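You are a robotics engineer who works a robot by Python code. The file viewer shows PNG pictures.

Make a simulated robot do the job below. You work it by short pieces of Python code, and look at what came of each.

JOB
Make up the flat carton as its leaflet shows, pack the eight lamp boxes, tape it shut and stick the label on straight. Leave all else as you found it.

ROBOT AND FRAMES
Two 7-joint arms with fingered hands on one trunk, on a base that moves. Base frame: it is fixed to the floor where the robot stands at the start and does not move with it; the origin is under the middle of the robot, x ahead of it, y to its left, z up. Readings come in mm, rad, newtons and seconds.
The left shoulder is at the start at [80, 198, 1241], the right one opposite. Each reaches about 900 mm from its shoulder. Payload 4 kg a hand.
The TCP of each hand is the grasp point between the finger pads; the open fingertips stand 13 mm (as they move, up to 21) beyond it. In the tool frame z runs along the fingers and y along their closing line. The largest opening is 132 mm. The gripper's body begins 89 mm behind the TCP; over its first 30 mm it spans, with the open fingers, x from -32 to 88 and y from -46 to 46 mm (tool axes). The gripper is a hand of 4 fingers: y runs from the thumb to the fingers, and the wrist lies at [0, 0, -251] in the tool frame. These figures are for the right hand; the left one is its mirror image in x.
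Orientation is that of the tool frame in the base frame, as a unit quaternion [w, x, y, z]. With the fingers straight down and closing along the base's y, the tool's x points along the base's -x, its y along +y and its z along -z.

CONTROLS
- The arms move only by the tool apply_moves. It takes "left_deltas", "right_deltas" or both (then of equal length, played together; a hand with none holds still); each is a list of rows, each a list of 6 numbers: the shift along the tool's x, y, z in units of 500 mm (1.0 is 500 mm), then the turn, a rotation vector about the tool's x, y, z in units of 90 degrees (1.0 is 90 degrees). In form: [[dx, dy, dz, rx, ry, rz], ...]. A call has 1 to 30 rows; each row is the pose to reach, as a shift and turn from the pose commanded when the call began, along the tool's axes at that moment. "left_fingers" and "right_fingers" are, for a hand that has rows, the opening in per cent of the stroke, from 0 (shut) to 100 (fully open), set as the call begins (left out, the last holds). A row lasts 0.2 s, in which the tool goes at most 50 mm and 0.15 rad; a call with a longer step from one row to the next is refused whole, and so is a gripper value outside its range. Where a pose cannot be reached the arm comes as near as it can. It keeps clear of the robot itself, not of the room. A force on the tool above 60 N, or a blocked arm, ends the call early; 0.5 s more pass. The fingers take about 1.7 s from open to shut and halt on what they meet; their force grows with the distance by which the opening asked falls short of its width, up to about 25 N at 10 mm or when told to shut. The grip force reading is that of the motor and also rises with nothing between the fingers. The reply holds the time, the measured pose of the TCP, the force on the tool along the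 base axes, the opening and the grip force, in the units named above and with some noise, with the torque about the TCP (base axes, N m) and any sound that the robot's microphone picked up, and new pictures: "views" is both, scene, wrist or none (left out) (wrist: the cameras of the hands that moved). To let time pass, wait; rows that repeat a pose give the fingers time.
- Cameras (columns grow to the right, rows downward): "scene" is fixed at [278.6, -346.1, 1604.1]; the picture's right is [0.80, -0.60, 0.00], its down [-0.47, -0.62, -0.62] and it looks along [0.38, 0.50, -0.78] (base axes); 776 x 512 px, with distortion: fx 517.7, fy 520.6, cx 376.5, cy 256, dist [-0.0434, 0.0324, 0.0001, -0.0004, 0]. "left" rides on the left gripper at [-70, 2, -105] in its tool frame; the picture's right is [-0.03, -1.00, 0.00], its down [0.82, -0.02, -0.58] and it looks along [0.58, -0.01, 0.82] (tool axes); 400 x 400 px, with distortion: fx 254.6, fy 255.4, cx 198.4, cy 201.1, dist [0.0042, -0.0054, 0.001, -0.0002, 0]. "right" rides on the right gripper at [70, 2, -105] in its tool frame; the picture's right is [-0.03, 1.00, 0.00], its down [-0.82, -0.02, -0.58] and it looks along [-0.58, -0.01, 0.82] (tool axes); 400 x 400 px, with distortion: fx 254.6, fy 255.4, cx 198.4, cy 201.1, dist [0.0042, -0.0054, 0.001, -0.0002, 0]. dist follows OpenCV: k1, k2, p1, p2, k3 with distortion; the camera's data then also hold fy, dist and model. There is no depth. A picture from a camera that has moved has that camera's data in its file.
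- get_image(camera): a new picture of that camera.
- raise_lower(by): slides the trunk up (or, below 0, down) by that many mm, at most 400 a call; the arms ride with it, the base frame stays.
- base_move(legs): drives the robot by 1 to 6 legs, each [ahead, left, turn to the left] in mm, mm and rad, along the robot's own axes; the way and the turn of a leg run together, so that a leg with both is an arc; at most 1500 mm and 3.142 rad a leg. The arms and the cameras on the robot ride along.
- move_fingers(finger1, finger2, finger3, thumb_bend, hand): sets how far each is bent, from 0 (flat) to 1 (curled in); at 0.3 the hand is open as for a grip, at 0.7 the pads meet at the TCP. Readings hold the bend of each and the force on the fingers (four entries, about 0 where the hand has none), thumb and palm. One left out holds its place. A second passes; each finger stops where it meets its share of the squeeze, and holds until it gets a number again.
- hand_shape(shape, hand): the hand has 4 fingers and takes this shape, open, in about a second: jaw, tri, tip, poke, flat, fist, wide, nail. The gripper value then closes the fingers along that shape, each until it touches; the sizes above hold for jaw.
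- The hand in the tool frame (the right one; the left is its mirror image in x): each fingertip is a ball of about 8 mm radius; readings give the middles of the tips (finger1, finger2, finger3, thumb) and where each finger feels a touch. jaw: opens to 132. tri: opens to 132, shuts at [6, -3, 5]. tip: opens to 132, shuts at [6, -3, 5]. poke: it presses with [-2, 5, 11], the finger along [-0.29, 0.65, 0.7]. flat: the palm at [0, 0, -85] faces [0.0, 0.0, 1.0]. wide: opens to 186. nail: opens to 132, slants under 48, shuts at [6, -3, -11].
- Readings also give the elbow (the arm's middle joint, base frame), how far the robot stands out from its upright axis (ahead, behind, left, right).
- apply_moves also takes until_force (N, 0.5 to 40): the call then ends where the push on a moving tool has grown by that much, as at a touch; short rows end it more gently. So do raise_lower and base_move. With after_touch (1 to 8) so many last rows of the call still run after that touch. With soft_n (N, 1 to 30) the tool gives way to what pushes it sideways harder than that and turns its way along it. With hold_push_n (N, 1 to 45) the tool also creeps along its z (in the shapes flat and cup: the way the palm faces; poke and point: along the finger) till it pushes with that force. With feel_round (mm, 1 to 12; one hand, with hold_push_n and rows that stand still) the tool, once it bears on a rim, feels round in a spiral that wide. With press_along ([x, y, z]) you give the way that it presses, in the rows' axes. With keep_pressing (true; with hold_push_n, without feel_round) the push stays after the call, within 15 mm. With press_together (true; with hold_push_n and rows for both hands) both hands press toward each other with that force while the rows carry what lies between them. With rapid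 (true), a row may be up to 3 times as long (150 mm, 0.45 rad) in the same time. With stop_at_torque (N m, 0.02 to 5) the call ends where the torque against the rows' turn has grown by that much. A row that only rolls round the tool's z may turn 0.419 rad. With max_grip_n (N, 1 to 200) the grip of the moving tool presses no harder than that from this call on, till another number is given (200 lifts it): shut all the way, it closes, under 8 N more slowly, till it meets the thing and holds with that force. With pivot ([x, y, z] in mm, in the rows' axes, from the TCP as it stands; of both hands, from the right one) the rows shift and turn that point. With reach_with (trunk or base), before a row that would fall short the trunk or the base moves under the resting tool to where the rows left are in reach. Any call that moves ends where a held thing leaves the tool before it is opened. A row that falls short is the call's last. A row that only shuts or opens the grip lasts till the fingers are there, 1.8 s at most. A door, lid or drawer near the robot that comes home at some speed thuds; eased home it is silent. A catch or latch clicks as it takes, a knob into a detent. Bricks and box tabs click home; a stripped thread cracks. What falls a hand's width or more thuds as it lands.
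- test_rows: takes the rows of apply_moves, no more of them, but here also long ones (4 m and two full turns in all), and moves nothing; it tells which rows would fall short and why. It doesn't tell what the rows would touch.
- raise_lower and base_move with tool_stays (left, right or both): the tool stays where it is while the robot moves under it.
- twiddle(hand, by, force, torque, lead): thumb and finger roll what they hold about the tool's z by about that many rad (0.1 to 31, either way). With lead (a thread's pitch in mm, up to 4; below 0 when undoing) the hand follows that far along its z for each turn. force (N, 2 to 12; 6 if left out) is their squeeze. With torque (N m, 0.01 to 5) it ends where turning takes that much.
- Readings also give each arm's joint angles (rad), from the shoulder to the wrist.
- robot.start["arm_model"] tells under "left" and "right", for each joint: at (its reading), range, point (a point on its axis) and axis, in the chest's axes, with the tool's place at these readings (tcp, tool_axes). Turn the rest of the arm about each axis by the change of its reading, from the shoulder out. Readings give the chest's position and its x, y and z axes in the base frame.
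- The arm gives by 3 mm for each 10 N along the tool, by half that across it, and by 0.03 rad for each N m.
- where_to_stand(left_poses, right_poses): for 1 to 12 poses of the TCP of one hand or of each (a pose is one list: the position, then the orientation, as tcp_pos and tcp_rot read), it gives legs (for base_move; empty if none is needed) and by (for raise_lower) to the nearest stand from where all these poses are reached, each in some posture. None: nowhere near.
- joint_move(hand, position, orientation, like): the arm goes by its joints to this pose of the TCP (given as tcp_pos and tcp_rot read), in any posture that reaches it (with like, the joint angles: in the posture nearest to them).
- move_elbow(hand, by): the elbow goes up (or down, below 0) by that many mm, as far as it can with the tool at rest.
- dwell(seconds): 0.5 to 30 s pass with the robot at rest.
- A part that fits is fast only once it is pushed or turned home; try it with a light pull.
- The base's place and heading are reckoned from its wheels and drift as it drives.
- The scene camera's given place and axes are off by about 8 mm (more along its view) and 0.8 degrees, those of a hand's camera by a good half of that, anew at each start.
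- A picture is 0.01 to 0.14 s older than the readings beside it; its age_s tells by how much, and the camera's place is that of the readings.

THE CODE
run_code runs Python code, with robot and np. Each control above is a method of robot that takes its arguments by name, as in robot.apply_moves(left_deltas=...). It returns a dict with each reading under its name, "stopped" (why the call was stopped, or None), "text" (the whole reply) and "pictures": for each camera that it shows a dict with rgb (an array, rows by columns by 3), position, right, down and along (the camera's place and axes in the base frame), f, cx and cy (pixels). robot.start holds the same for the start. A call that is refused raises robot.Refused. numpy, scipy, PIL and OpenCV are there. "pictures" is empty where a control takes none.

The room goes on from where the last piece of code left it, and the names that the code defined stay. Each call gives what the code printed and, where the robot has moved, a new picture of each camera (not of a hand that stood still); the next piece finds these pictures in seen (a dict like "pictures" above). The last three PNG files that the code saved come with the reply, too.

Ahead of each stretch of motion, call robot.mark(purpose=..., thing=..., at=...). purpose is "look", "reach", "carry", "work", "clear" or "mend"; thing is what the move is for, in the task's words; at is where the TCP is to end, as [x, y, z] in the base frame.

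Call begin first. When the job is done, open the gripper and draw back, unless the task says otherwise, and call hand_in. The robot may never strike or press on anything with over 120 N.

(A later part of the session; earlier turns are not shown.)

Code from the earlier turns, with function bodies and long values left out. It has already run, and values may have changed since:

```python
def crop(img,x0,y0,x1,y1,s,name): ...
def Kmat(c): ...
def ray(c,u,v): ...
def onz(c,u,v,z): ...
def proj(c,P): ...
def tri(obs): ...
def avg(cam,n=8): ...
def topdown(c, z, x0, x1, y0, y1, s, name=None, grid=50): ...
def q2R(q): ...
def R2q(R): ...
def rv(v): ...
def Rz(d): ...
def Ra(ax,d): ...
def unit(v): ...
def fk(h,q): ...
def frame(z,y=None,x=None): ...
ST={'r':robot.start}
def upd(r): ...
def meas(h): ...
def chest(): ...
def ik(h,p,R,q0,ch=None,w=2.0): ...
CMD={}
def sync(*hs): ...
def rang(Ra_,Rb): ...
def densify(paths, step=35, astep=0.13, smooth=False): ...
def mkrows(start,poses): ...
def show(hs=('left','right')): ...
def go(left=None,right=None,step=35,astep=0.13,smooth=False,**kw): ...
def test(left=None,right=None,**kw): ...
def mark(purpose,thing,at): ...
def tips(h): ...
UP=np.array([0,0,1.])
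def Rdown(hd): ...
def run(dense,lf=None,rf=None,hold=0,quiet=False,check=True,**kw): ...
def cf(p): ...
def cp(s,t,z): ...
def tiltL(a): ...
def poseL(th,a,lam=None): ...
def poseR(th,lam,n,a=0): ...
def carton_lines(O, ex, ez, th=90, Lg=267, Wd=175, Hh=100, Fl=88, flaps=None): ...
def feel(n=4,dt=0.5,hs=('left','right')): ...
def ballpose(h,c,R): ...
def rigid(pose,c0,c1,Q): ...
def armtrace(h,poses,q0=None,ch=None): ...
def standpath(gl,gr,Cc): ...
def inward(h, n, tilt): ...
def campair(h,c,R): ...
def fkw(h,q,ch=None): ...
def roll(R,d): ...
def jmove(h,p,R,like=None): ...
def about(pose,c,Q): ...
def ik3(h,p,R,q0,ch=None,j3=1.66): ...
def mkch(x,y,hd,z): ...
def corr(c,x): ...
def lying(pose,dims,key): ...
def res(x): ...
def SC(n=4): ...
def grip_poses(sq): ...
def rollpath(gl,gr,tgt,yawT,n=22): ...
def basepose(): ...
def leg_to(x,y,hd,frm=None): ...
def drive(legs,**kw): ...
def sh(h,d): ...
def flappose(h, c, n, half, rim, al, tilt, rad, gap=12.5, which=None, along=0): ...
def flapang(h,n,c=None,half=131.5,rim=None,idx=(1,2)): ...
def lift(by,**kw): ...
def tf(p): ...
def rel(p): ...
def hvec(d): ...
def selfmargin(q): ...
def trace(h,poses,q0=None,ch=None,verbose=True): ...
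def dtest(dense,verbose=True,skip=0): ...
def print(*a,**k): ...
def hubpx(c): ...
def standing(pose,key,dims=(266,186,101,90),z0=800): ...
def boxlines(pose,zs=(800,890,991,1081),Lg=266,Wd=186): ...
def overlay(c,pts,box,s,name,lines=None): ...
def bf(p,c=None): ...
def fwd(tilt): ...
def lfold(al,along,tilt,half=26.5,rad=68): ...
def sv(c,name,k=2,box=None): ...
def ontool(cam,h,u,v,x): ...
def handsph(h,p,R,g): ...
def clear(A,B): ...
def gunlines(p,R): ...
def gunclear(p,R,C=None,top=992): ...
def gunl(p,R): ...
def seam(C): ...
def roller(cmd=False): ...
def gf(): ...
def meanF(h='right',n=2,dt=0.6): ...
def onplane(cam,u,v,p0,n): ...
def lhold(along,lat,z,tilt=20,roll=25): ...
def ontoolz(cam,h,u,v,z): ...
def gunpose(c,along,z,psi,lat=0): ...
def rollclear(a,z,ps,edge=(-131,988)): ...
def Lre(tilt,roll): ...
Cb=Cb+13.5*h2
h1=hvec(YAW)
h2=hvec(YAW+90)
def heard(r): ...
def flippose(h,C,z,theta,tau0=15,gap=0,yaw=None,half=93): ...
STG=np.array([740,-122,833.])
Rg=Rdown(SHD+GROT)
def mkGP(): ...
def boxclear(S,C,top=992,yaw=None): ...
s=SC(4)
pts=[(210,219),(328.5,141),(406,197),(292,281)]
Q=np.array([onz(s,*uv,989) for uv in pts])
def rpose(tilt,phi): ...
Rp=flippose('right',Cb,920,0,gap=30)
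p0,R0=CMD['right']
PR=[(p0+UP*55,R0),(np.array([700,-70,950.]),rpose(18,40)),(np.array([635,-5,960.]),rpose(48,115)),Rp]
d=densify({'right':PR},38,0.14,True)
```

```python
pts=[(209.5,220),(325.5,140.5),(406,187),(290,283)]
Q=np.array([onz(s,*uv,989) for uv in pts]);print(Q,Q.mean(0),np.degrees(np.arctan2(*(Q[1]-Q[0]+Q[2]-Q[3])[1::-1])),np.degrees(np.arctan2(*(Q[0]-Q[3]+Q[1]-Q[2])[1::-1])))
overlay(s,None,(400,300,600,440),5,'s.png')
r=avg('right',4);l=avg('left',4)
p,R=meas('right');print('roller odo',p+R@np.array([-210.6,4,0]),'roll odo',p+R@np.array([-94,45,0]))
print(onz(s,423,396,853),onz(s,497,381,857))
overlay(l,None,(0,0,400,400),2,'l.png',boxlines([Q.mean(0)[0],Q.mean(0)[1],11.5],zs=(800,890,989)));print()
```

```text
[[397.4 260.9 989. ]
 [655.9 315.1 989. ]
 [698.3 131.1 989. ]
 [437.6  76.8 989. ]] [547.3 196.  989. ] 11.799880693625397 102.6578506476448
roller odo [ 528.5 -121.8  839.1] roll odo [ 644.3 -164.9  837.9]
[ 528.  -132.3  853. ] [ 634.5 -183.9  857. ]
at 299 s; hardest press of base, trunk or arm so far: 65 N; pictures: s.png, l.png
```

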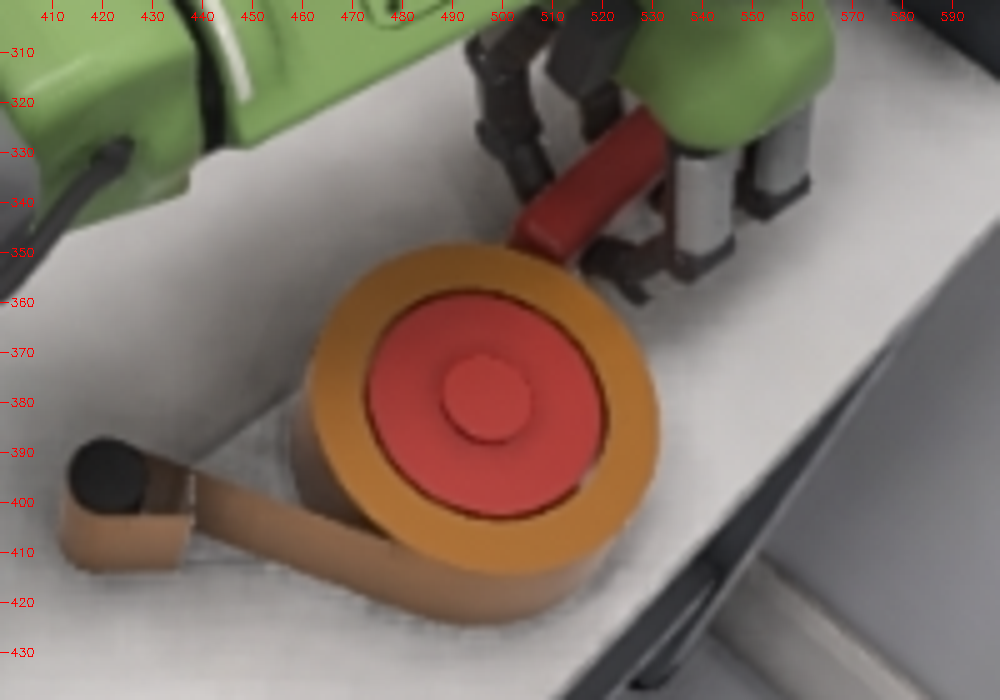

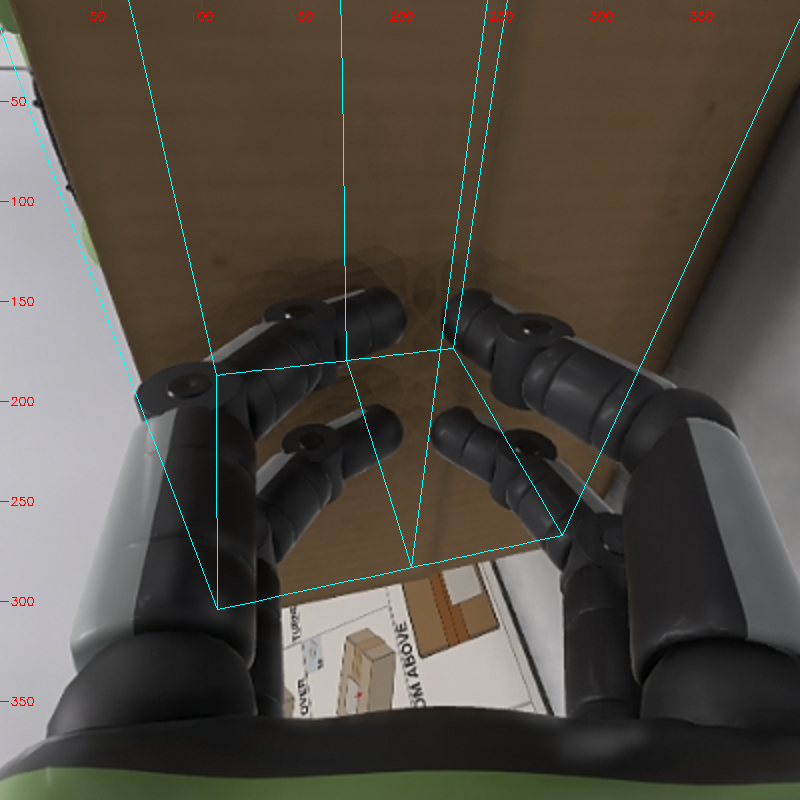

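```python
Cb=np.array([550,205,0.]);c=Cb.copy();YAW=12.8;h1=hvec(YAW);h2=hvec(YAW+90)
STG=np.array([739,-121.5,833.]);SHD=7
Rp=flippose('right',Cb,920,0,gap=25);Lp=flippose('left',Cb,922,0,gap=16)
p0,R0=CMD['right']
mark('clear','tape gun',p0+UP*55)
go(right=[(p0,R0)],rf=38,quiet=True)
PR=[(p0+UP*55,R0),(np.array([700,-65,950.]),rpose(18,40)),(np.array([632,5,960.]),rpose(48,115)),Rp]
L0=CMD['left']
d=densify({'left':[L0,L0,(0.5*(L0[0]+Lp[0]),Lp[1]),Lp],'right':PR},38,0.14,True)
print([boxclear(handsph('right',*a,20),Cb) for a in d['right'][-5:]],[boxclear(handsph('left',*a,11),Cb) for a in d['left'][::4]])
assert dtest(d)
run({h:d[h][:3] for h in d},check=False,quiet=True)
mark('reach','carton, to turn it over',Rp[0])
r_=run({h:d[h][3:] for h in d},check=False,rf=2,lf=2,hold=1)
r=avg('right',4);l=avg('left',4)
L=boxlines([Cb[0],Cb[1],YAW],zs=(800,890,989))
overlay(r,None,(0,0,400,400),2,'r.png',L);overlay(l,None,(0,0,400,400),2,'l.png',L);print(ST['r']['right_fingertips'],ST['r']['left_fingertips'])
```

```text
[50, 42, 35, 28, 21] [16, 16, 16, 16, 16, 15, 15]
left p [521.7 327.6 919.4] err [-0.5  0.1 -2.6] z [ 22. -94. -26.] x [97. 23. -0.] F [-0.4, 0.5, -0.4] M [0.03, 0.01, 0.01] open 2.9 ff [0.0, 0.0, 0.0, 0.0, 0.0, 0.0] q [0.24, -0.02, 0.92, 0.47, 2.09, -2.33, -1.01]
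right p [581.2  73.6 923. ] err [ 1.4 -0.1  3. ] z [-22.  94. -26.] x [-97. -22.  -0.] F [0.1, -0.3, -0.7] M [0.05, -0.03, 0.0] open 2.9 ff [0.1, 0.0, 0.0, 0.0, 0.0, 0.0] q [0.6, 0.01, 0.59, 0.91, 2.45, -2.76, -0.58]
t 306.5 stopped None
[[18.4, 9.0, 6.0], [-18.1, 9.3, 4.9], [-18.5, -8.8, 6.7], [17.7, -8.9, 5.1]] [[-18.6, 9.0, 4.3], [17.9, 8.8, 5.3], [17.7, -9.3, 5.5], [-18.7, -8.3, 4.8]]
at 306 s; hardest press of base, trunk or arm so far: 65 N; pictures: scene, right, left, r.png, l.png
```

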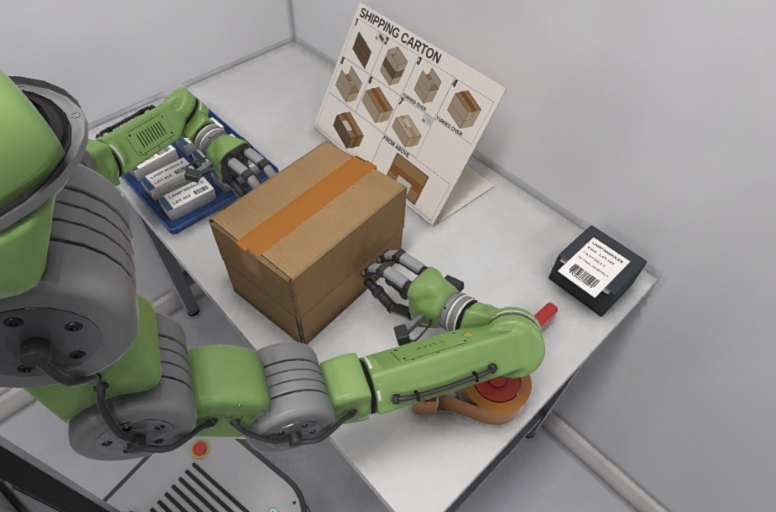

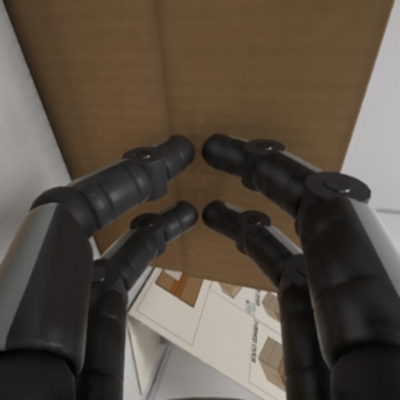

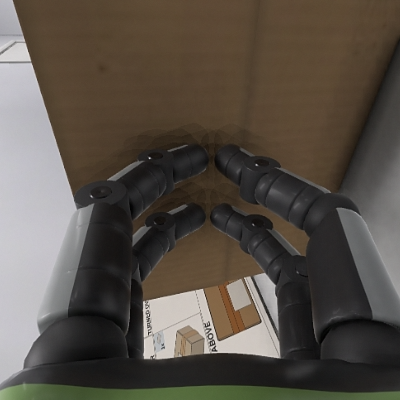

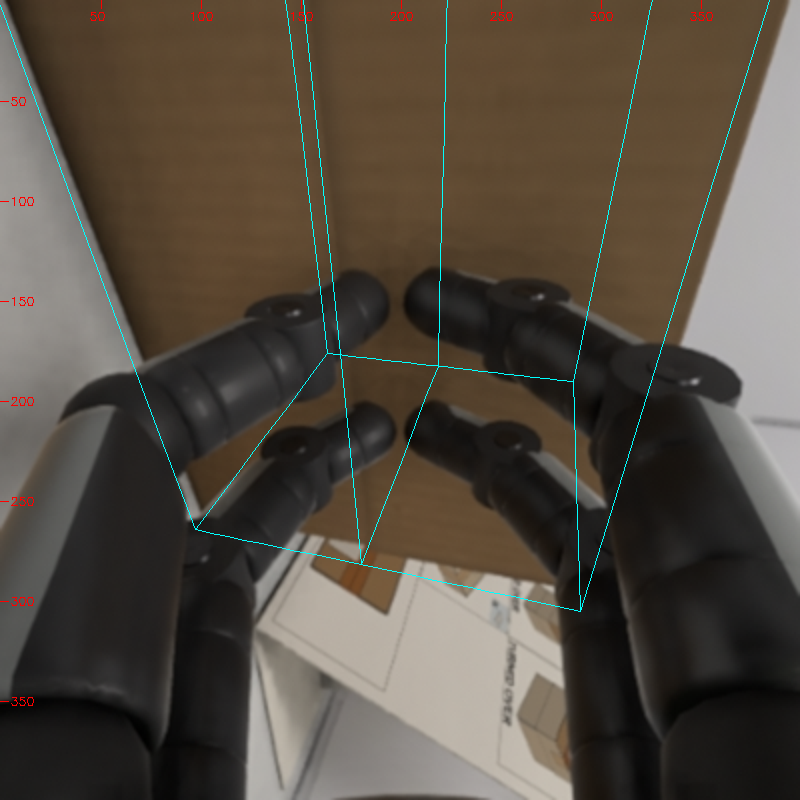

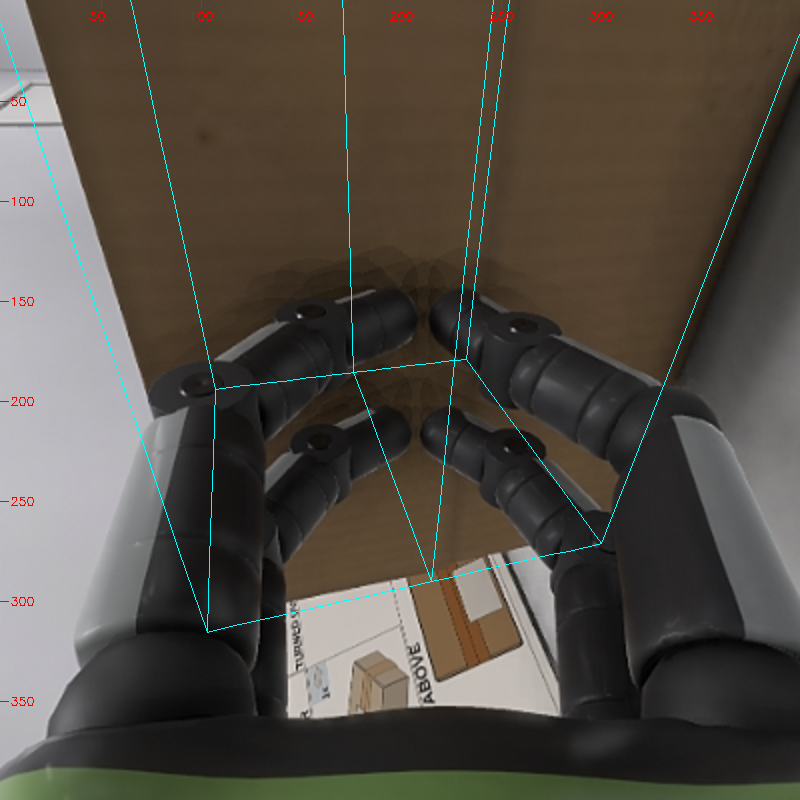

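```python
Cb=Cb-6*h1-4*h2;c=Cb.copy()
mark('reach','carton, to turn it over',flippose('right',Cb,917,0)[0])
r_=go(left=[flippose('left',Cb,921,0,gap=-2)],right=[flippose('right',Cb,915,0,gap=-2)],step=7,hold=1)
print([bf(t,Cb) for t in tips('left')],[bf(t,Cb) for t in tips('right')])
Cf=np.array([540,175,0.]);YF=8
def flipseq(gap,z0=918,tau=(15,9,3,0,0,0,3,9,15)):
    rows=[(0,0,z0+32,15),(0.15,12,z0+68,10),(0.35,35,1010,3),(0.55,62,1022,0),(0.7,90,1022,0),(0.8,118,1022,0),(0.9,145,1005,3),(1,168,955,10),(1,180,910,15)]
    out={'left':[],'right':[]}
    for f,t,z,ta in rows:
        C=Cb+(Cf-Cb)*f**2+h2*45*np.sin(np.pi*f)+h1*25*np.sin(np.pi*f);yw=YAW+(YF-YAW)*min(1,f*2.2)
        for h in out: out[h].append(flippose(h,C,z,t,ta,gap,yw))
    return out
S=flipseq(-2)
trace('right',S['right']);trace('left',S['left'])
d=densify(S,30,0.12,True);print(len(d['left']),dtest(d))
# lowest corner of the carton along the path
lo=[]
for p,R in d['right']:
    cam=R[:,0];t=np.arctan2(cam[2],-cam@h1)%(2*np.pi);t=0 if t>5 else t
    lo.append(round(p[2]+min(-a*np.sin(t)+b*np.cos(t) for a in(-133,133) for b in(-118,73))-800))
print(lo)
```

```text
left p [520.6 308.2 920. ] err [-0.6  3.4 -1. ] z [ 21. -94. -26.] x [98. 22.  0.] F [-0.5, 2.9, 0.8] M [0.01, -0.05, 0.02] open 2.9 ff [0.8, 2.6, 0.0, 0.0, 0.0, 0.0] q [0.2, -0.07, 0.93, 0.51, 2.08, -2.28, -1.02]
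right p [567.6  94.9 917.3] err [-1.3  0.1  2.3] z [-21.  94. -26.] x [-97. -22.  -0.] F [0.3, -4.1, 2.0] M [0.03, 0.01, -0.02] open 2.9 ff [0.7, 2.4, 0.0, 0.1, 0.1, 0.0] q [0.56, -0.05, 0.57, 1.0, 2.37, -2.65, -0.64]
t 307.9 stopped None
[array([-17.5, 104.1, 926.7]), array([ 17.8, 103.8, 926.2]), array([ 17.9, 108.1, 909.7]), array([-18.5, 108.7, 910.7])] [array([-19.6, -99.2, 924.4]), array([  17.1, -101.1,  923.2]), array([  17.3, -103. ,  907.1]), array([ -18.9, -104.7,  907.4])]
right q [  55  -24  146    3  210 -244 -107] err 0 0.00 m 0.34 elbow [ 350.  -79. 1142.] wrist [ 623. -142. 1015.] wloc [ 429. -414. -312.]
right q [  51  -24  150    3  224 -247  -77] err 0 0.00 m 0.34 elbow [ 351.  -73. 1147.] wrist [ 629. -125. 1028.] wloc [ 440. -399. -299.]
right q [  48  -29  152    3  234 -240  -38] err 0 0.00 m 0.29 elbow [ 343.  -68. 1145.] wrist [ 620. -111. 1019.] wloc [ 436. -383. -308.]
right q [  49  -37  160    3  236 -236    7] err 0 0.00 m 0.22 elbow [ 331.  -67. 1149.] wrist [ 607. -112. 1022.] wloc [ 424. -381. -305.]
right q [  52  -37  160    3  239 -242   60] err 0 0.00 m 0.21 elbow [ 330.  -71. 1149.] wrist [ 604. -126. 1022.] wloc [ 416. -392. -305.]
right q [  56  -38  160    3  243 -250  114] err 0 0.00 m 0.20 elbow [ 328.  -75. 1149.] wrist [ 600. -140. 1022.] wloc [ 408. -405. -305.]
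right q [  62  -39  160    3  240 -253  160] err 0 0.00 m 0.15 elbow [ 324.  -80. 1147.] wrist [ 589. -159. 1014.] wloc [ 391. -420. -313.]
right q [  67  -37  154    3  220 -247  186] err 0 0.00 m 0.14 elbow [ 324.  -86. 1139.] wrist [ 581. -177.  997.] wloc [ 377. -434. -330.]
right q [  65  -29  142    3  203 -238  194] err 0 0.00 m 0.23 elbow [ 336.  -88. 1128.] wrist [ 589. -172.  975.] wloc [ 387. -431. -352.]
left q [  20  -12  136    3  201 -221 -116] err 0 0.00 m 0.47 elbow [ 225.  400. 1140.] wrist [ 467.  542. 1015.] wloc [ 501.  283. -312.]
left q [  23    6  120    3  223 -244  -77] err 0 0.00 m 0.65 elbow [ 250.  421. 1144.] wrist [ 491.  571. 1028.] wloc [ 533.  304. -299.]
left q [  25   24   99    3  248 -262  -22] err 0 0.00 m 0.83 elbow [ 272.  440. 1144.] wrist [ 507.  594. 1019.] wloc [ 555.  321. -308.]
left q [  25   24  100    3  253 -264   28] err 0 0.00 m 0.83 elbow [ 273.  440. 1145.] wrist [ 508.  595. 1022.] wloc [ 556.  321. -305.]
left q [  23   18  107    3  251 -260   75] err 0 0.00 m 0.77 elbow [ 266.  431. 1144.] wrist [ 504.  581. 1022.] wloc [ 548.  309. -305.]
left q [  21   11  114    3  248 -255  120] err 0 0.00 m 0.70 elbow [ 258.  422. 1143.] wrist [ 501.  566. 1022.] wloc [ 540.  296. -305.]
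left q [  19    1  123    3  236 -243  156] err 0 0.00 m 0.60 elbow [ 245.  409. 1139.] wrist [ 489.  548. 1014.] wloc [ 523.  282. -313.]
left q [  15   -6  126    3  212 -225  177] err 0 0.00 m 0.53 elbow [ 237.  398. 1133.] wrist [482. 525. 997.] wloc [ 509.  263. -330.]
left q [  14    3  112    3  197 -219  187] err 0 0.00 m 0.62 elbow [ 251.  402. 1124.] wrist [491. 522. 975.] wloc [ 517.  257. -352.]
29 True
[27, 39, 43, 42, 40, 38, 37, 38, 41, 45, 50, 56, 64, 75, 87, 82, 76, 73, 71, 70, 69, 68, 68, 69, 66, 61, 56, 48, 37]
at 308 s; hardest press of base, trunk or arm so far: 65 N; pictures: scene, right, left
```

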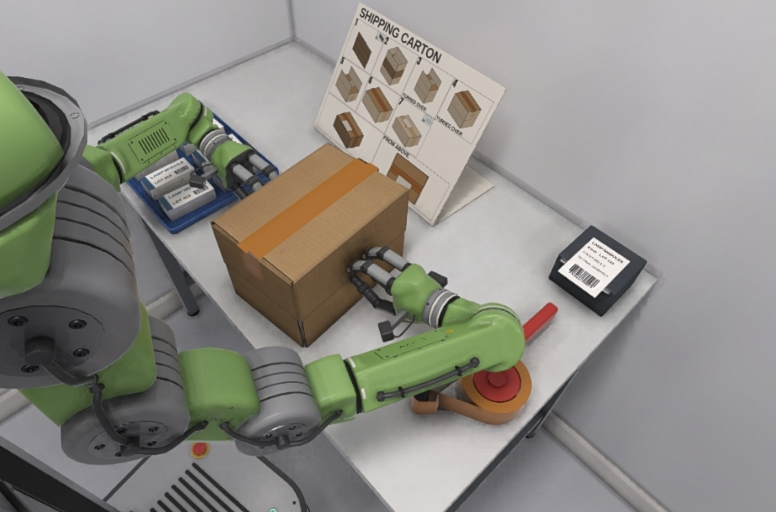

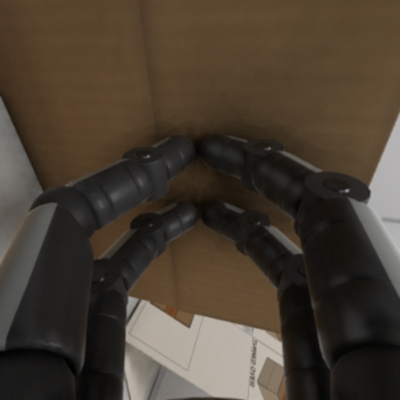

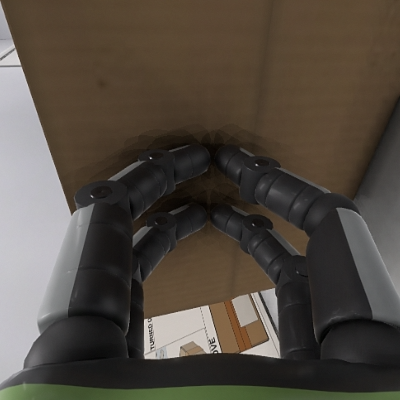

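```python
G=-7.5
mark('carry','carton: turn it over',flippose('right',Cf,873,180,15,G,YF)[0])
r_=go(left=[flippose('left',Cb,920,0,gap=G)],right=[flippose('right',Cb,916,0,gap=G)],step=4,quiet=True);print(r_['left_contact_force'],r_['right_contact_force'])
S=flipseq(G);d=densify(S,30,0.12,True);assert dtest(d)
def part(d,a,b): return {h:d[h][a:b] for h in d}
r_=run(part(d,0,8),check=False)
```

```text
[-4.8, 13.3, 4.1] [2.0, -13.6, 2.2]
left p [ 541.4  350.  1014.7] err [-1.  10.  -0.1] z [ 14. -99.  -2.] x [ 73.  12. -67.] F [-3.7, 22.9, -1.5] M [-0.22, -0.03, 0.12] open 3.5 ff [11.8, 11.4, 0.1, 0.1, 0.1, 0.1] q [0.26, 0.23, 0.97, 0.11, 2.53, -2.65, -0.03]
right p [ 574.   135.1 1018.1] err [ 1.  -6.8  3.3] z [-16.  99.  -2.] x [-73. -11.  68.] F [3.8, -23.0, -0.2] M [0.11, -0.02, -0.16] open 3.7 ff [11.9, 10.8, 0.4, 0.0, 0.1, 0.0] q [0.49, -0.22, 0.85, 0.99, 2.5, -2.44, 0.15]
t 311.0 stopped None
at 311 s; hardest press of base, trunk or arm so far: 65 N; pictures: scene, right, left
```

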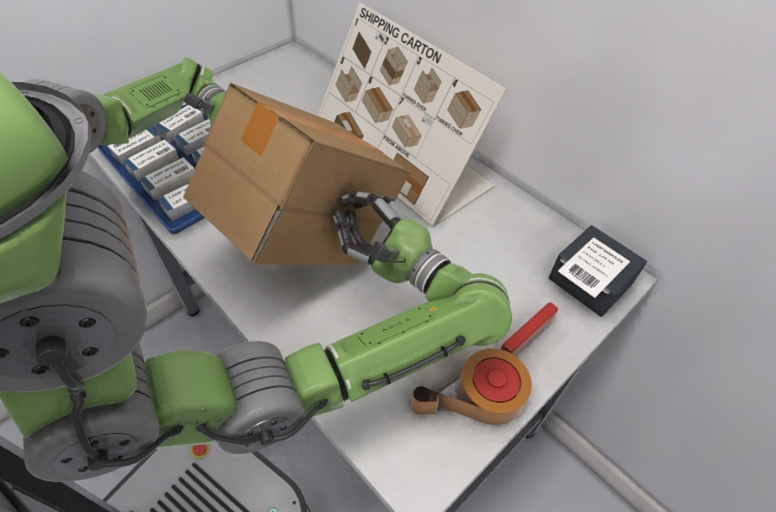

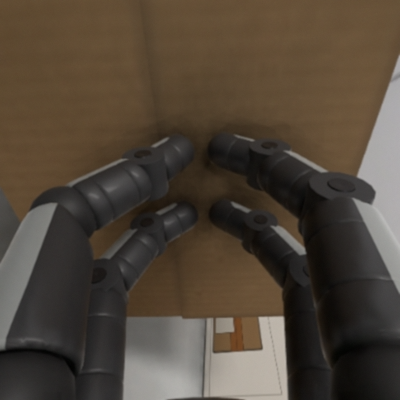

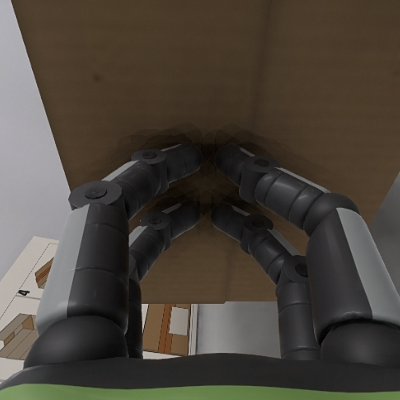

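```python
N=len(d['left'])
for i in range(8,N):
    e=2.5*min(1,(i-7)/2)*min(1,(N-1-i)/4)
    a2=unit(d['left'][i][0]-d['right'][i][0])
    d['left'][i]=(d['left'][i][0]+a2*e,d['left'][i][1]);d['right'][i]=(d['right'][i][0]-a2*e,d['right'][i][1])
r_=run(part(d,8,N),check=False)
r=avg('right',4);l=avg('left',4);s=SC(4)
L=boxlines([Cf[0],Cf[1],YF],zs=(837,938,1028))
overlay(s,None,(180,100,440,360),4,'s.png',L);print()
```

```text
left p [523.7 281.8 906.7] err [-2.1  5.6 -3.3] z [ 14. -96. -26.] x [-99. -14.  -0.] F [-3.6, 16.3, -1.9] M [-0.05, 0.03, 0.05] open 2.3 ff [0.1, 0.0, 6.7, 0.0, 10.1, 0.0] q [0.14, 0.01, 1.15, 0.02, 1.97, -2.18, 1.87]
right p [556.6  67.8 914.7] err [ 2.4 -6.   4.7] z [-13.  96. -26.] x [99. 14.  1.] F [2.7, -16.4, -0.5] M [0.07, -0.03, -0.21] open 1.2 ff [0.1, 0.0, 3.7, 0.0, 13.1, 0.0] q [0.65, -0.32, 1.13, 0.57, 2.22, -2.55, 2.26]
t 316.2 stopped None
at 317 s; hardest press of base, trunk or arm so far: 65 N; pictures: scene, right, left, s.png
```

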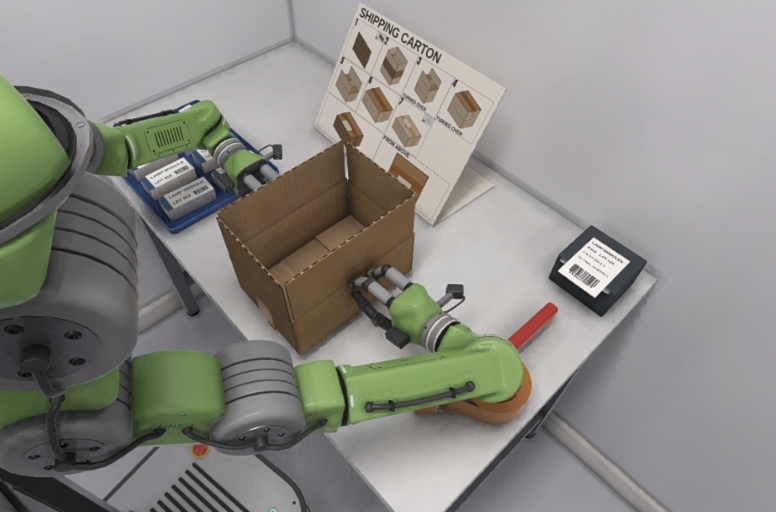

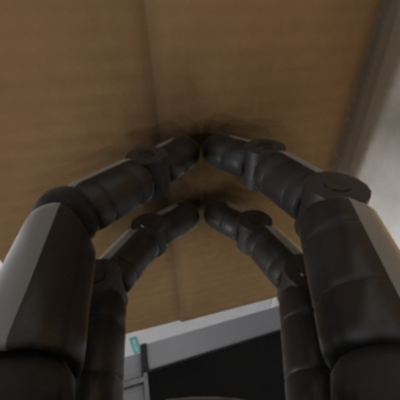

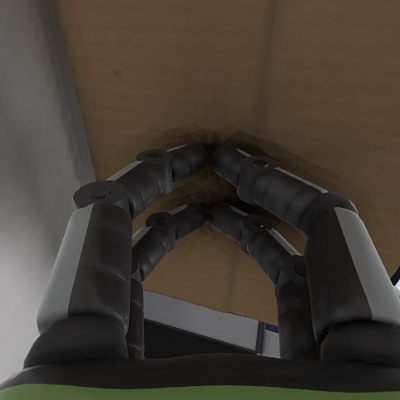

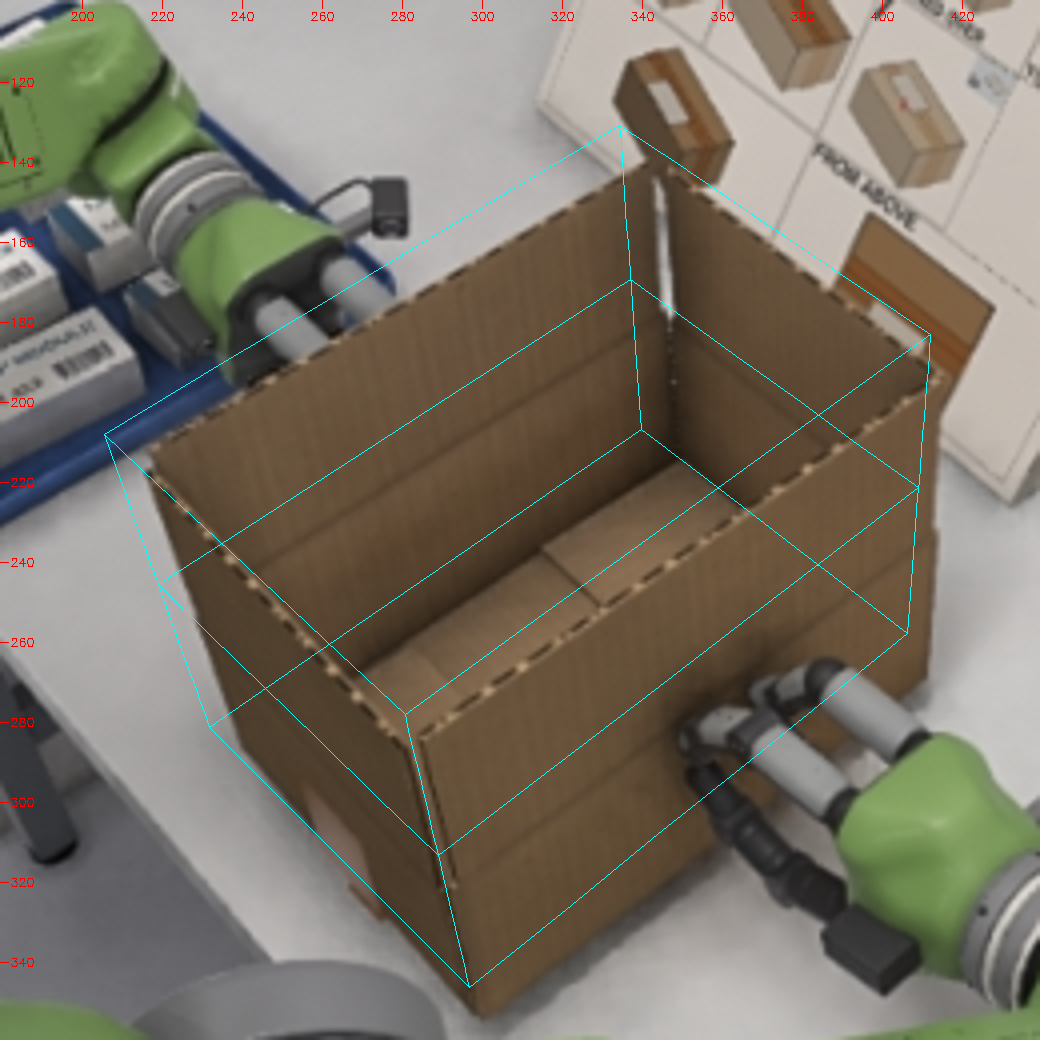

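```python
mark('carry','carton: set it down',flippose('right',Cf,873,180,15,G,YF)[0])
def fz(): return round(ST['r']['left_contact_force'][2]+ST['r']['right_contact_force'][2],1)
for z,st in ((884,14),(879,5),(875,4),(872,3),(869,3)):
    r_=go(left=[flippose('left',Cf,z+3,180,15,G+0.5,YF)],right=[flippose('right',Cf,z-4,180,15,G+0.5,YF)],step=st,quiet=True)
    print(z,fz(),meas('left')[0],meas('right')[0],r_['left_contact_force'],r_['right_contact_force'])
    if fz()>1.0: break
```

```text
884 3.8 [526.2 286.8 885.4] [556.2  66.9 885.4] [-4.0, 21.8, 0.7] [2.9, -20.3, 3.1]
at 318 s; hardest press of base, trunk or arm so far: 65 N; pictures: scene, right, left
```

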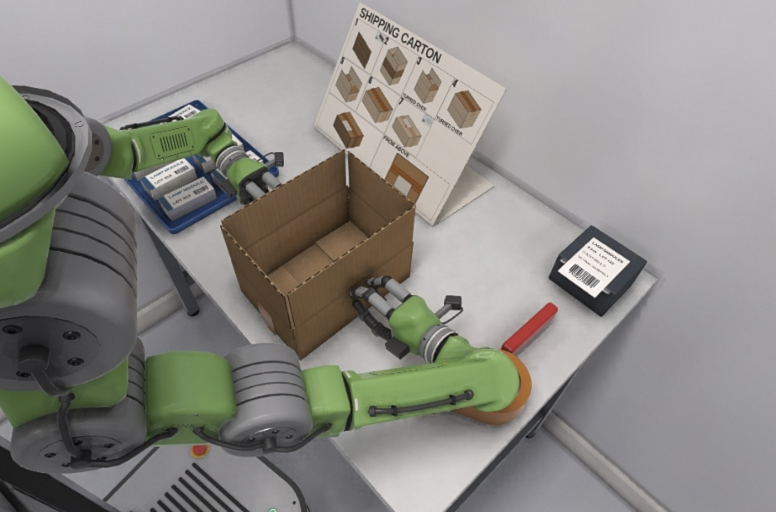

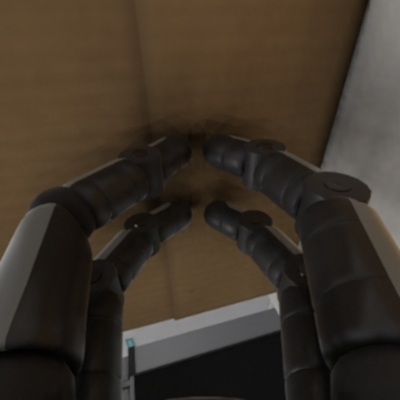

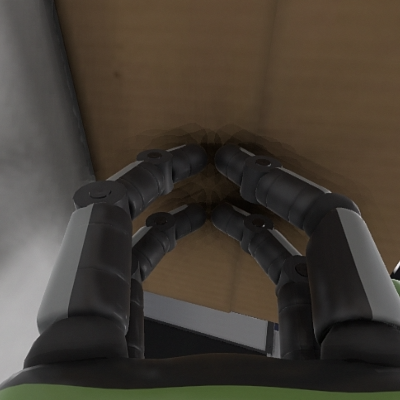

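```python
Cb=Cf.copy();c=Cb.copy();YAW=YF;h1=hvec(YAW);h2=hvec(YAW+90)
mark('clear','carton',flippose('right',Cb,895,180,15,35)[0])
r_=go(left=[flippose('left',Cb,885,180,15,6),flippose('left',Cb,915,180,15,28)],right=[flippose('right',Cb,880,180,15,6),flippose('right',Cb,895,180,15,35)],step=14)
s=SC(6)
overlay(s,None,(190,120,440,370),4,'s.png');overlay(s,None,(90,80,300,250),5,'s2.png');print()
```

```text
left p [520.3 311.7 913. ] err [-0.5  0.4 -2. ] z [ 13. -96. -26.] x [-99. -14.  -0.] F [0.1, 0.3, 0.4] M [-0.02, -0.01, -0.02] open 2.6 ff [0.1, 0.0, 0.0, 0.1, 0.0, 0.1] q [0.2, 0.07, 1.11, 0.02, 2.01, -2.29, 1.93]
right p [560.6  31.6 896.8] err [ 0.5 -0.1  1.8] z [-13.  96. -26.] x [99. 14.  0.] F [0.6, 0.0, 0.1] M [-0.03, -0.01, -0.01] open 1.1 ff [0.0, 0.0, 0.0, 0.0, 0.1, 0.1] q [0.73, -0.19, 1.08, 0.42, 2.25, -2.66, 2.24]
t 319.6 stopped None
at 320 s; hardest press of base, trunk or arm so far: 65 N; pictures: scene, right, left, s.png, s2.png
```

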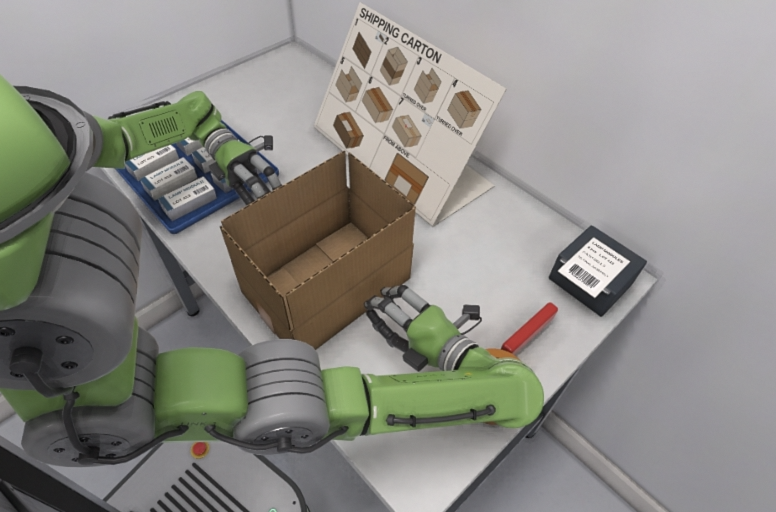

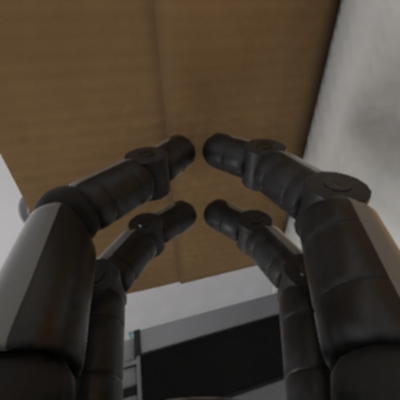

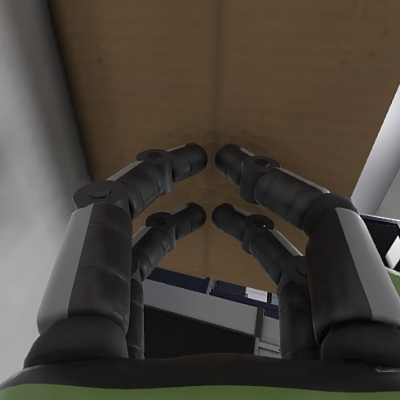

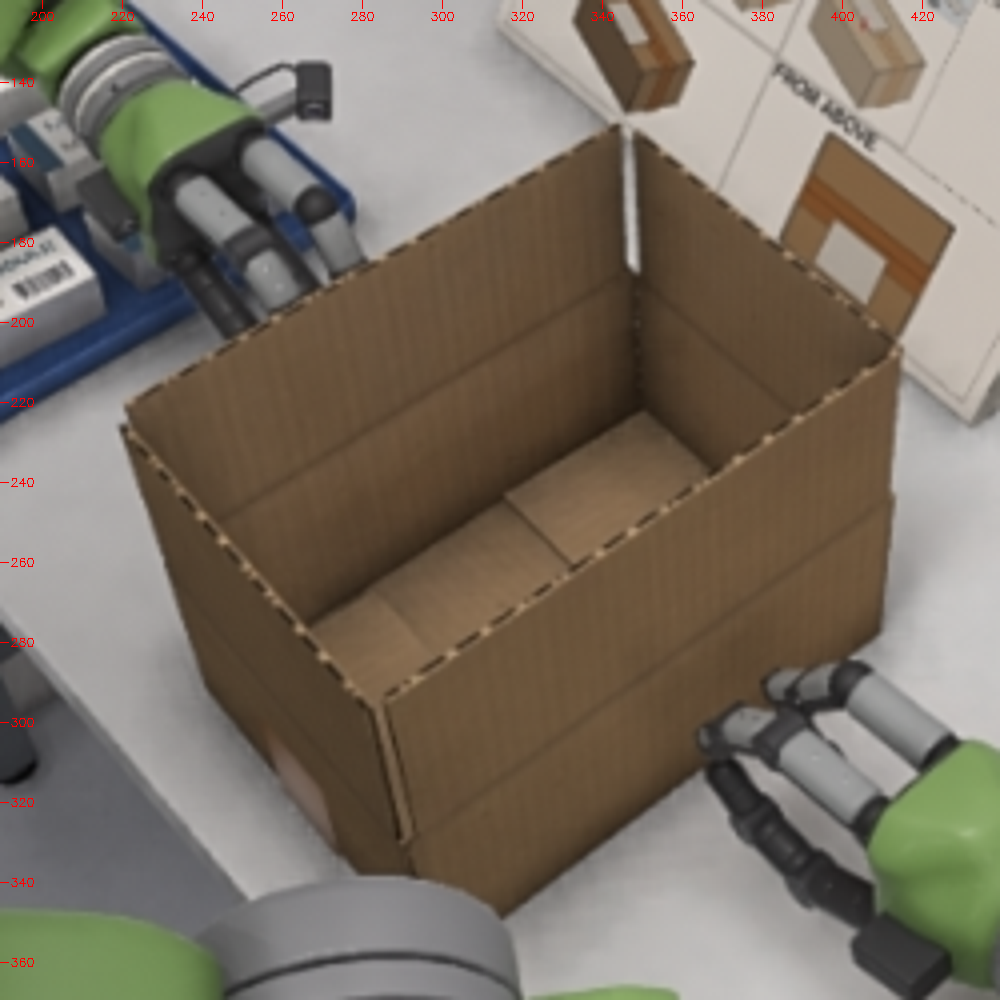

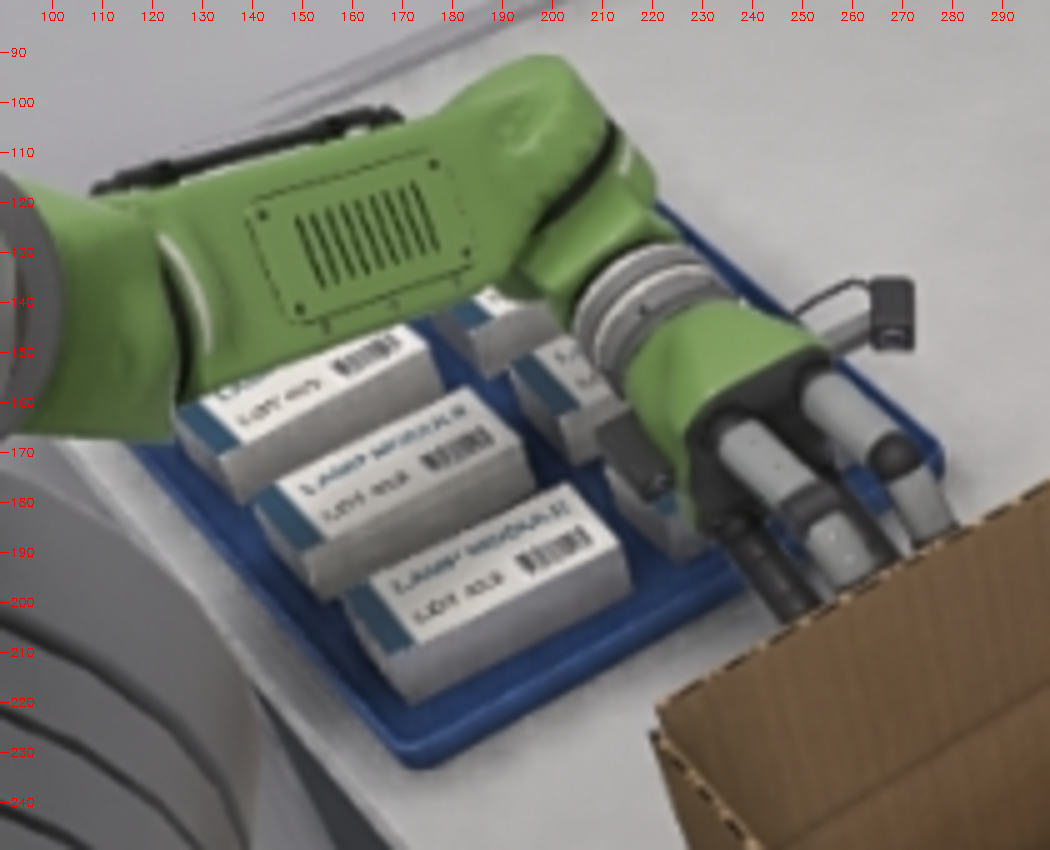

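```python
for uv in [(172.5,220),(216,197.5),(154,200),(197,177),(137,180),(186,155),(205,173),(224,192)]: print('bot',uv,onz(s,*uv,803))
for zt in (843,850):
    print(zt)
    for B in [[(158,196),(202,176),(214,189),(170,211)],[(140,178),(183,157),(194,169),(151.5,191)],[(124,160),(170,144),(176,151),(134,171.5)],[(191,152),(202,164.5),(175,141),(184.5,147.5)]]:
        print(np.array([onz(s,*uv,zt)[:2] for uv in B]).round().tolist())
for uv in [(220.5,223),(346,150.5),(415,207),(285,295.5)]: print(uv,onz(s,*uv,989))
for uv in [(241,291),(410,277),(350,222)]: print(uv,onz(s,*uv,801))
```

```text
bot (172.5, 220) [372.6 492.5 803. ]
bot (216, 197.5) [475.5 498.  803. ]
bot (154, 200) [363.6 572.2 803. ]
bot (197, 177) [469.6 583.2 803. ]
bot (137, 180) [356.7 655.7 803. ]
bot (186, 155) [480.5 668.7 803. ]
bot (205, 173) [489.8 584.6 803. ]
bot (224, 192) [497.1 503.  803. ]
843
[[370.0, 532.0], [470.0, 533.0], [473.0, 481.0], [373.0, 477.0]]
[[360.0, 608.0], [462.0, 616.0], [465.0, 564.0], [365.0, 555.0]]
[[353.0, 685.0], [456.0, 675.0], [458.0, 644.0], [357.0, 635.0]]
[[483.0, 621.0], [485.0, 567.0], [470.0, 679.0], [478.0, 644.0]]
850
[[369.0, 524.0], [468.0, 525.0], [471.0, 473.0], [372.0, 469.0]]
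[[359.0, 599.0], [460.0, 607.0], [463.0, 556.0], [364.0, 546.0]]
[[352.0, 676.0], [455.0, 666.0], [456.0, 635.0], [356.0, 626.0]]
[[481.0, 612.0], [483.0, 559.0], [468.0, 669.0], [476.0, 635.0]]
(220.5, 223) [408.7 244.4 989. ]
(346, 150.5) [670.3 269.4 989. ]
(415, 207) [680.8  85.9 989. ]
(285, 295.5) [420.6  62.3 989. ]
(241, 291) [404.6 246.4 801. ]
(410, 277) [680.3  81.8 801. ]
(350, 222) [669.3 266.7 801. ]
at 320 s; hardest press of base, trunk or arm so far: 65 N; pictures: none, as the robot has not moved
```

```python
Cs=np.array([545,165.5,0]);print('carton scene',Cs,np.degrees(np.arctan2(25+23.6,261.6+260.2)))
x,y,hd=basepose();print(x,y,np.degrees(hd),chest()[0])
def Ld(hd): return Rdown(hd)   # tool x heading; camera on the opposite side
q0=ST['r']['left_joint angles']
for zt in (1325,1230):
  ch=mkch(x,y,np.degrees(hd),zt);print('--',zt)
  trace('left',[(np.array(p,float),Ld(185)) for p in [(424,520,950),(424,520,830),(410,760,830),(535,770,830),(535,770,950),(500,400,1040),(490,170,1040),(490,170,830),(600,180,830)]],q0=q0,ch=ch)
```

```text
carton scene [545.  165.5   0. ] 5.321127957967739
84.3 112.3 18.68679279920804 [  84.3  112.3 1322.8]
-- 1325
left q [  21  -54  166   77   93 -242  205] err 0 0.00 m 0.05 elbow [ 165.  366. 1140.] wrist [ 424.  520. 1201.] wloc [ 452.  277. -124.]
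left q [  21  -54  165   39   57 -181  169] err 0 0.00 m 0.05 elbow [ 165.  365. 1139.] wrist [ 424.  520. 1081.] wloc [ 452.  277. -244.]
left q [  62   44   91    3   50 -166  121] err 0 0.00 m 0.98 elbow [ 238.  522. 1172.] wrist [ 410.  760. 1081.] wloc [ 516.  509. -244.]
left q [  47  118  -19   32   43 -148  129] err 11 0.06 m 1.76 elbow [ 317.  549. 1199.] wrist [ 517.  752. 1085.] wloc [ 615.  467. -240.]
left q [  47  113   27    9   56 -180  143] err 0 0.00 m 1.71 elbow [ 323.  555. 1261.] wrist [ 534.  769. 1201.] wloc [ 637.  478. -124.]
left q [ -14  -28  166   70  130 -286  277] err 7 0.02 m 0.45 elbow [ 220.  348. 1168.] wrist [ 498.  400. 1286.] wloc [484. 140. -39.]
left q [ -68  -25  166   63  107 -259  300] err 20 0.10 m 0.85 elbow [ 218.  279. 1171.] wrist [ 489.  180. 1276.] wloc [405. -66. -49.]
left q [ -70  -27  163    4   52 -170  255] err 0 0.00 m 0.83 elbow [ 215.  278. 1165.] wrist [ 490.  170. 1081.] wloc [ 403.  -75. -244.]
left q [ -61   35  101    3   51 -168  244] err 0 0.00 m 1.45 elbow [ 317.  261. 1169.] wrist [ 600.  180. 1081.] wloc [ 510. -101. -244.]
-- 1230
left q [  21  -47  166   96  130 -286  242] err 16 0.08 m 0.12 elbow [ 175.  372. 1051.] wrist [ 412.  513. 1186.] wloc [439. 275. -44.]
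left q [  21  -56  165   72   83 -229  195] err 0 0.00 m 0.04 elbow [ 162.  364. 1042.] wrist [ 424.  520. 1081.] wloc [ 452.  277. -149.]
left q [  62   38  118    3   63 -195  135] err 0 0.00 m 0.92 elbow [ 231.  512. 1109.] wrist [ 410.  760. 1081.] wloc [ 516.  509. -149.]
left q [  47  116   13   16   54 -175  140] err 0 0.00 m 1.75 elbow [ 324.  556. 1153.] wrist [ 534.  769. 1082.] wloc [ 636.  478. -148.]
left q [  47  114   49    3   69 -205  156] err 0 0.00 m 1.72 elbow [ 319.  551. 1207.] wrist [ 535.  770. 1201.] wloc [637. 478. -29.]
left q [ -14   32  166    3  130 -286  277] err 65 0.05 m 1.04 elbow [ 285.  360. 1170.] wrist [ 571.  413. 1268.] wloc [558. 129.  38.]
left q [ -67   31  166    3  116 -270  300] err 66 0.15 m 1.41 elbow [ 277.  260. 1169.] wrist [ 552.  163. 1265.] wloc [ 460. -102.   35.]
left q [ -70  -34  166   42   76 -216  279] err 0 0.00 m 0.76 elbow [ 204.  282. 1065.] wrist [ 490.  170. 1081.] wloc [ 403.  -75. -149.]
left q [ -61   30  127    3   64 -196  258] err 0 0.00 m 1.40 elbow [ 306.  264. 1106.] wrist [ 600.  180. 1081.] wloc [ 510. -101. -149.]
at 320 s; hardest press of base, trunk or arm so far: 65 N; pictures: none, as the robot has not moved
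```

```python
s=SC(16)
im=overlay(s,None,(140,165,230,240),12,'s.png');print()
```

```text
at 320 s; hardest press of base, trunk or arm so far: 65 N; pictures: s.png
```

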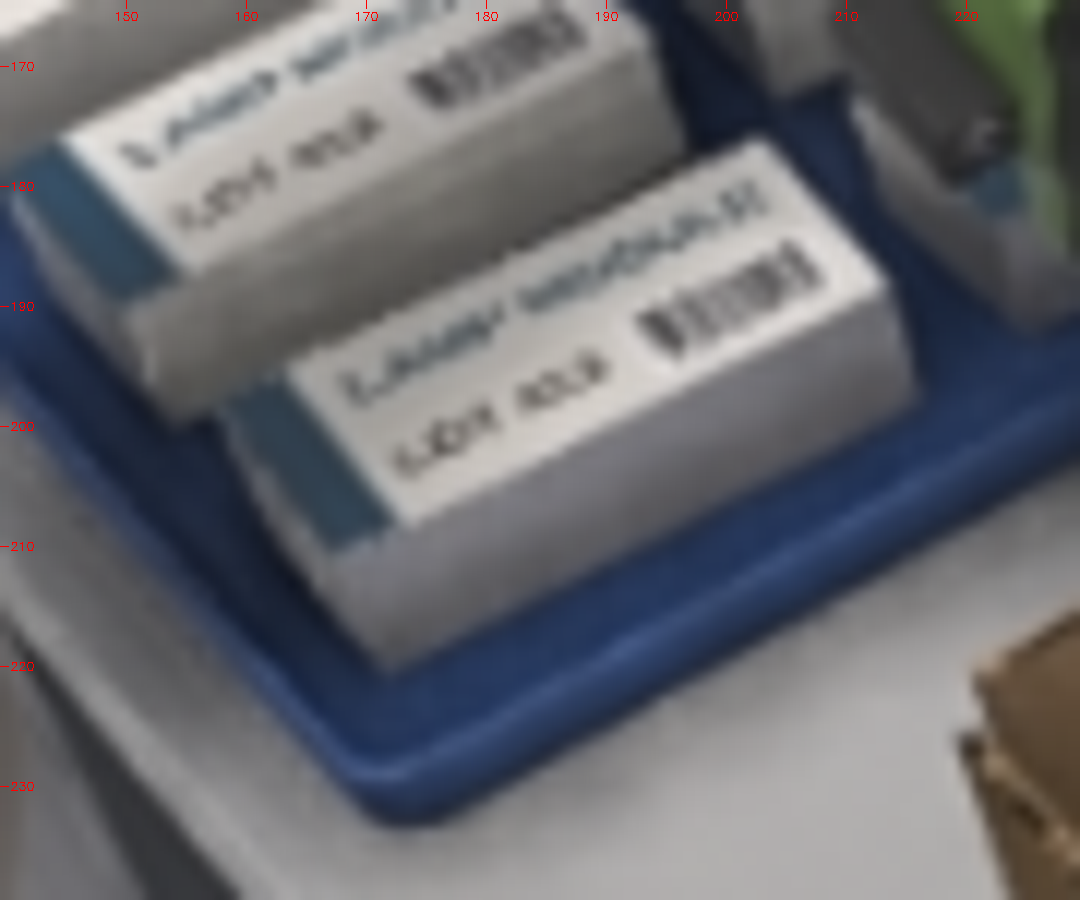

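```python
for t_,b_ in [((167,210.5),(172,220.5)),((213.5,188),(216,198)),((150,190),(154,200))]:
    B=onz(s,*b_,804);zz=np.arange(810,860,0.5);e=[np.linalg.norm((onz(s,*t_,z)-B)[:2]) for z in zz];print(B,zz[np.argmin(e)],min(e))
Q=np.array([onz(s,*uv,835) for uv in [(157.3,197),(202.5,175.8),(213.5,188),(167,210.5)]]);print(Q,np.linalg.norm(np.roll(Q,1,0)-Q,axis=1))
print(onz(s,171,229.5,812),onz(s,172.5,233.5,800))
```

```text
[371.1 490.7 804. ] 834.5 1.0411798524695266
[474.5 495.6 804. ] 833.0 1.56597443856207
[363.5 571.1 804. ] 833.5 1.1330236942987904
[[368.9 539.6 835. ]
 [472.9 542.3 835. ]
 [475.6 493.2 835. ]
 [370.  490.4 835. ]] [ 49.2 104.   49.1 105.6]
[358.5 460.  812. ] [358.  460.1 800. ]
at 320 s; hardest press of base, trunk or arm so far: 65 N; pictures: none, as the robot has not moved
```

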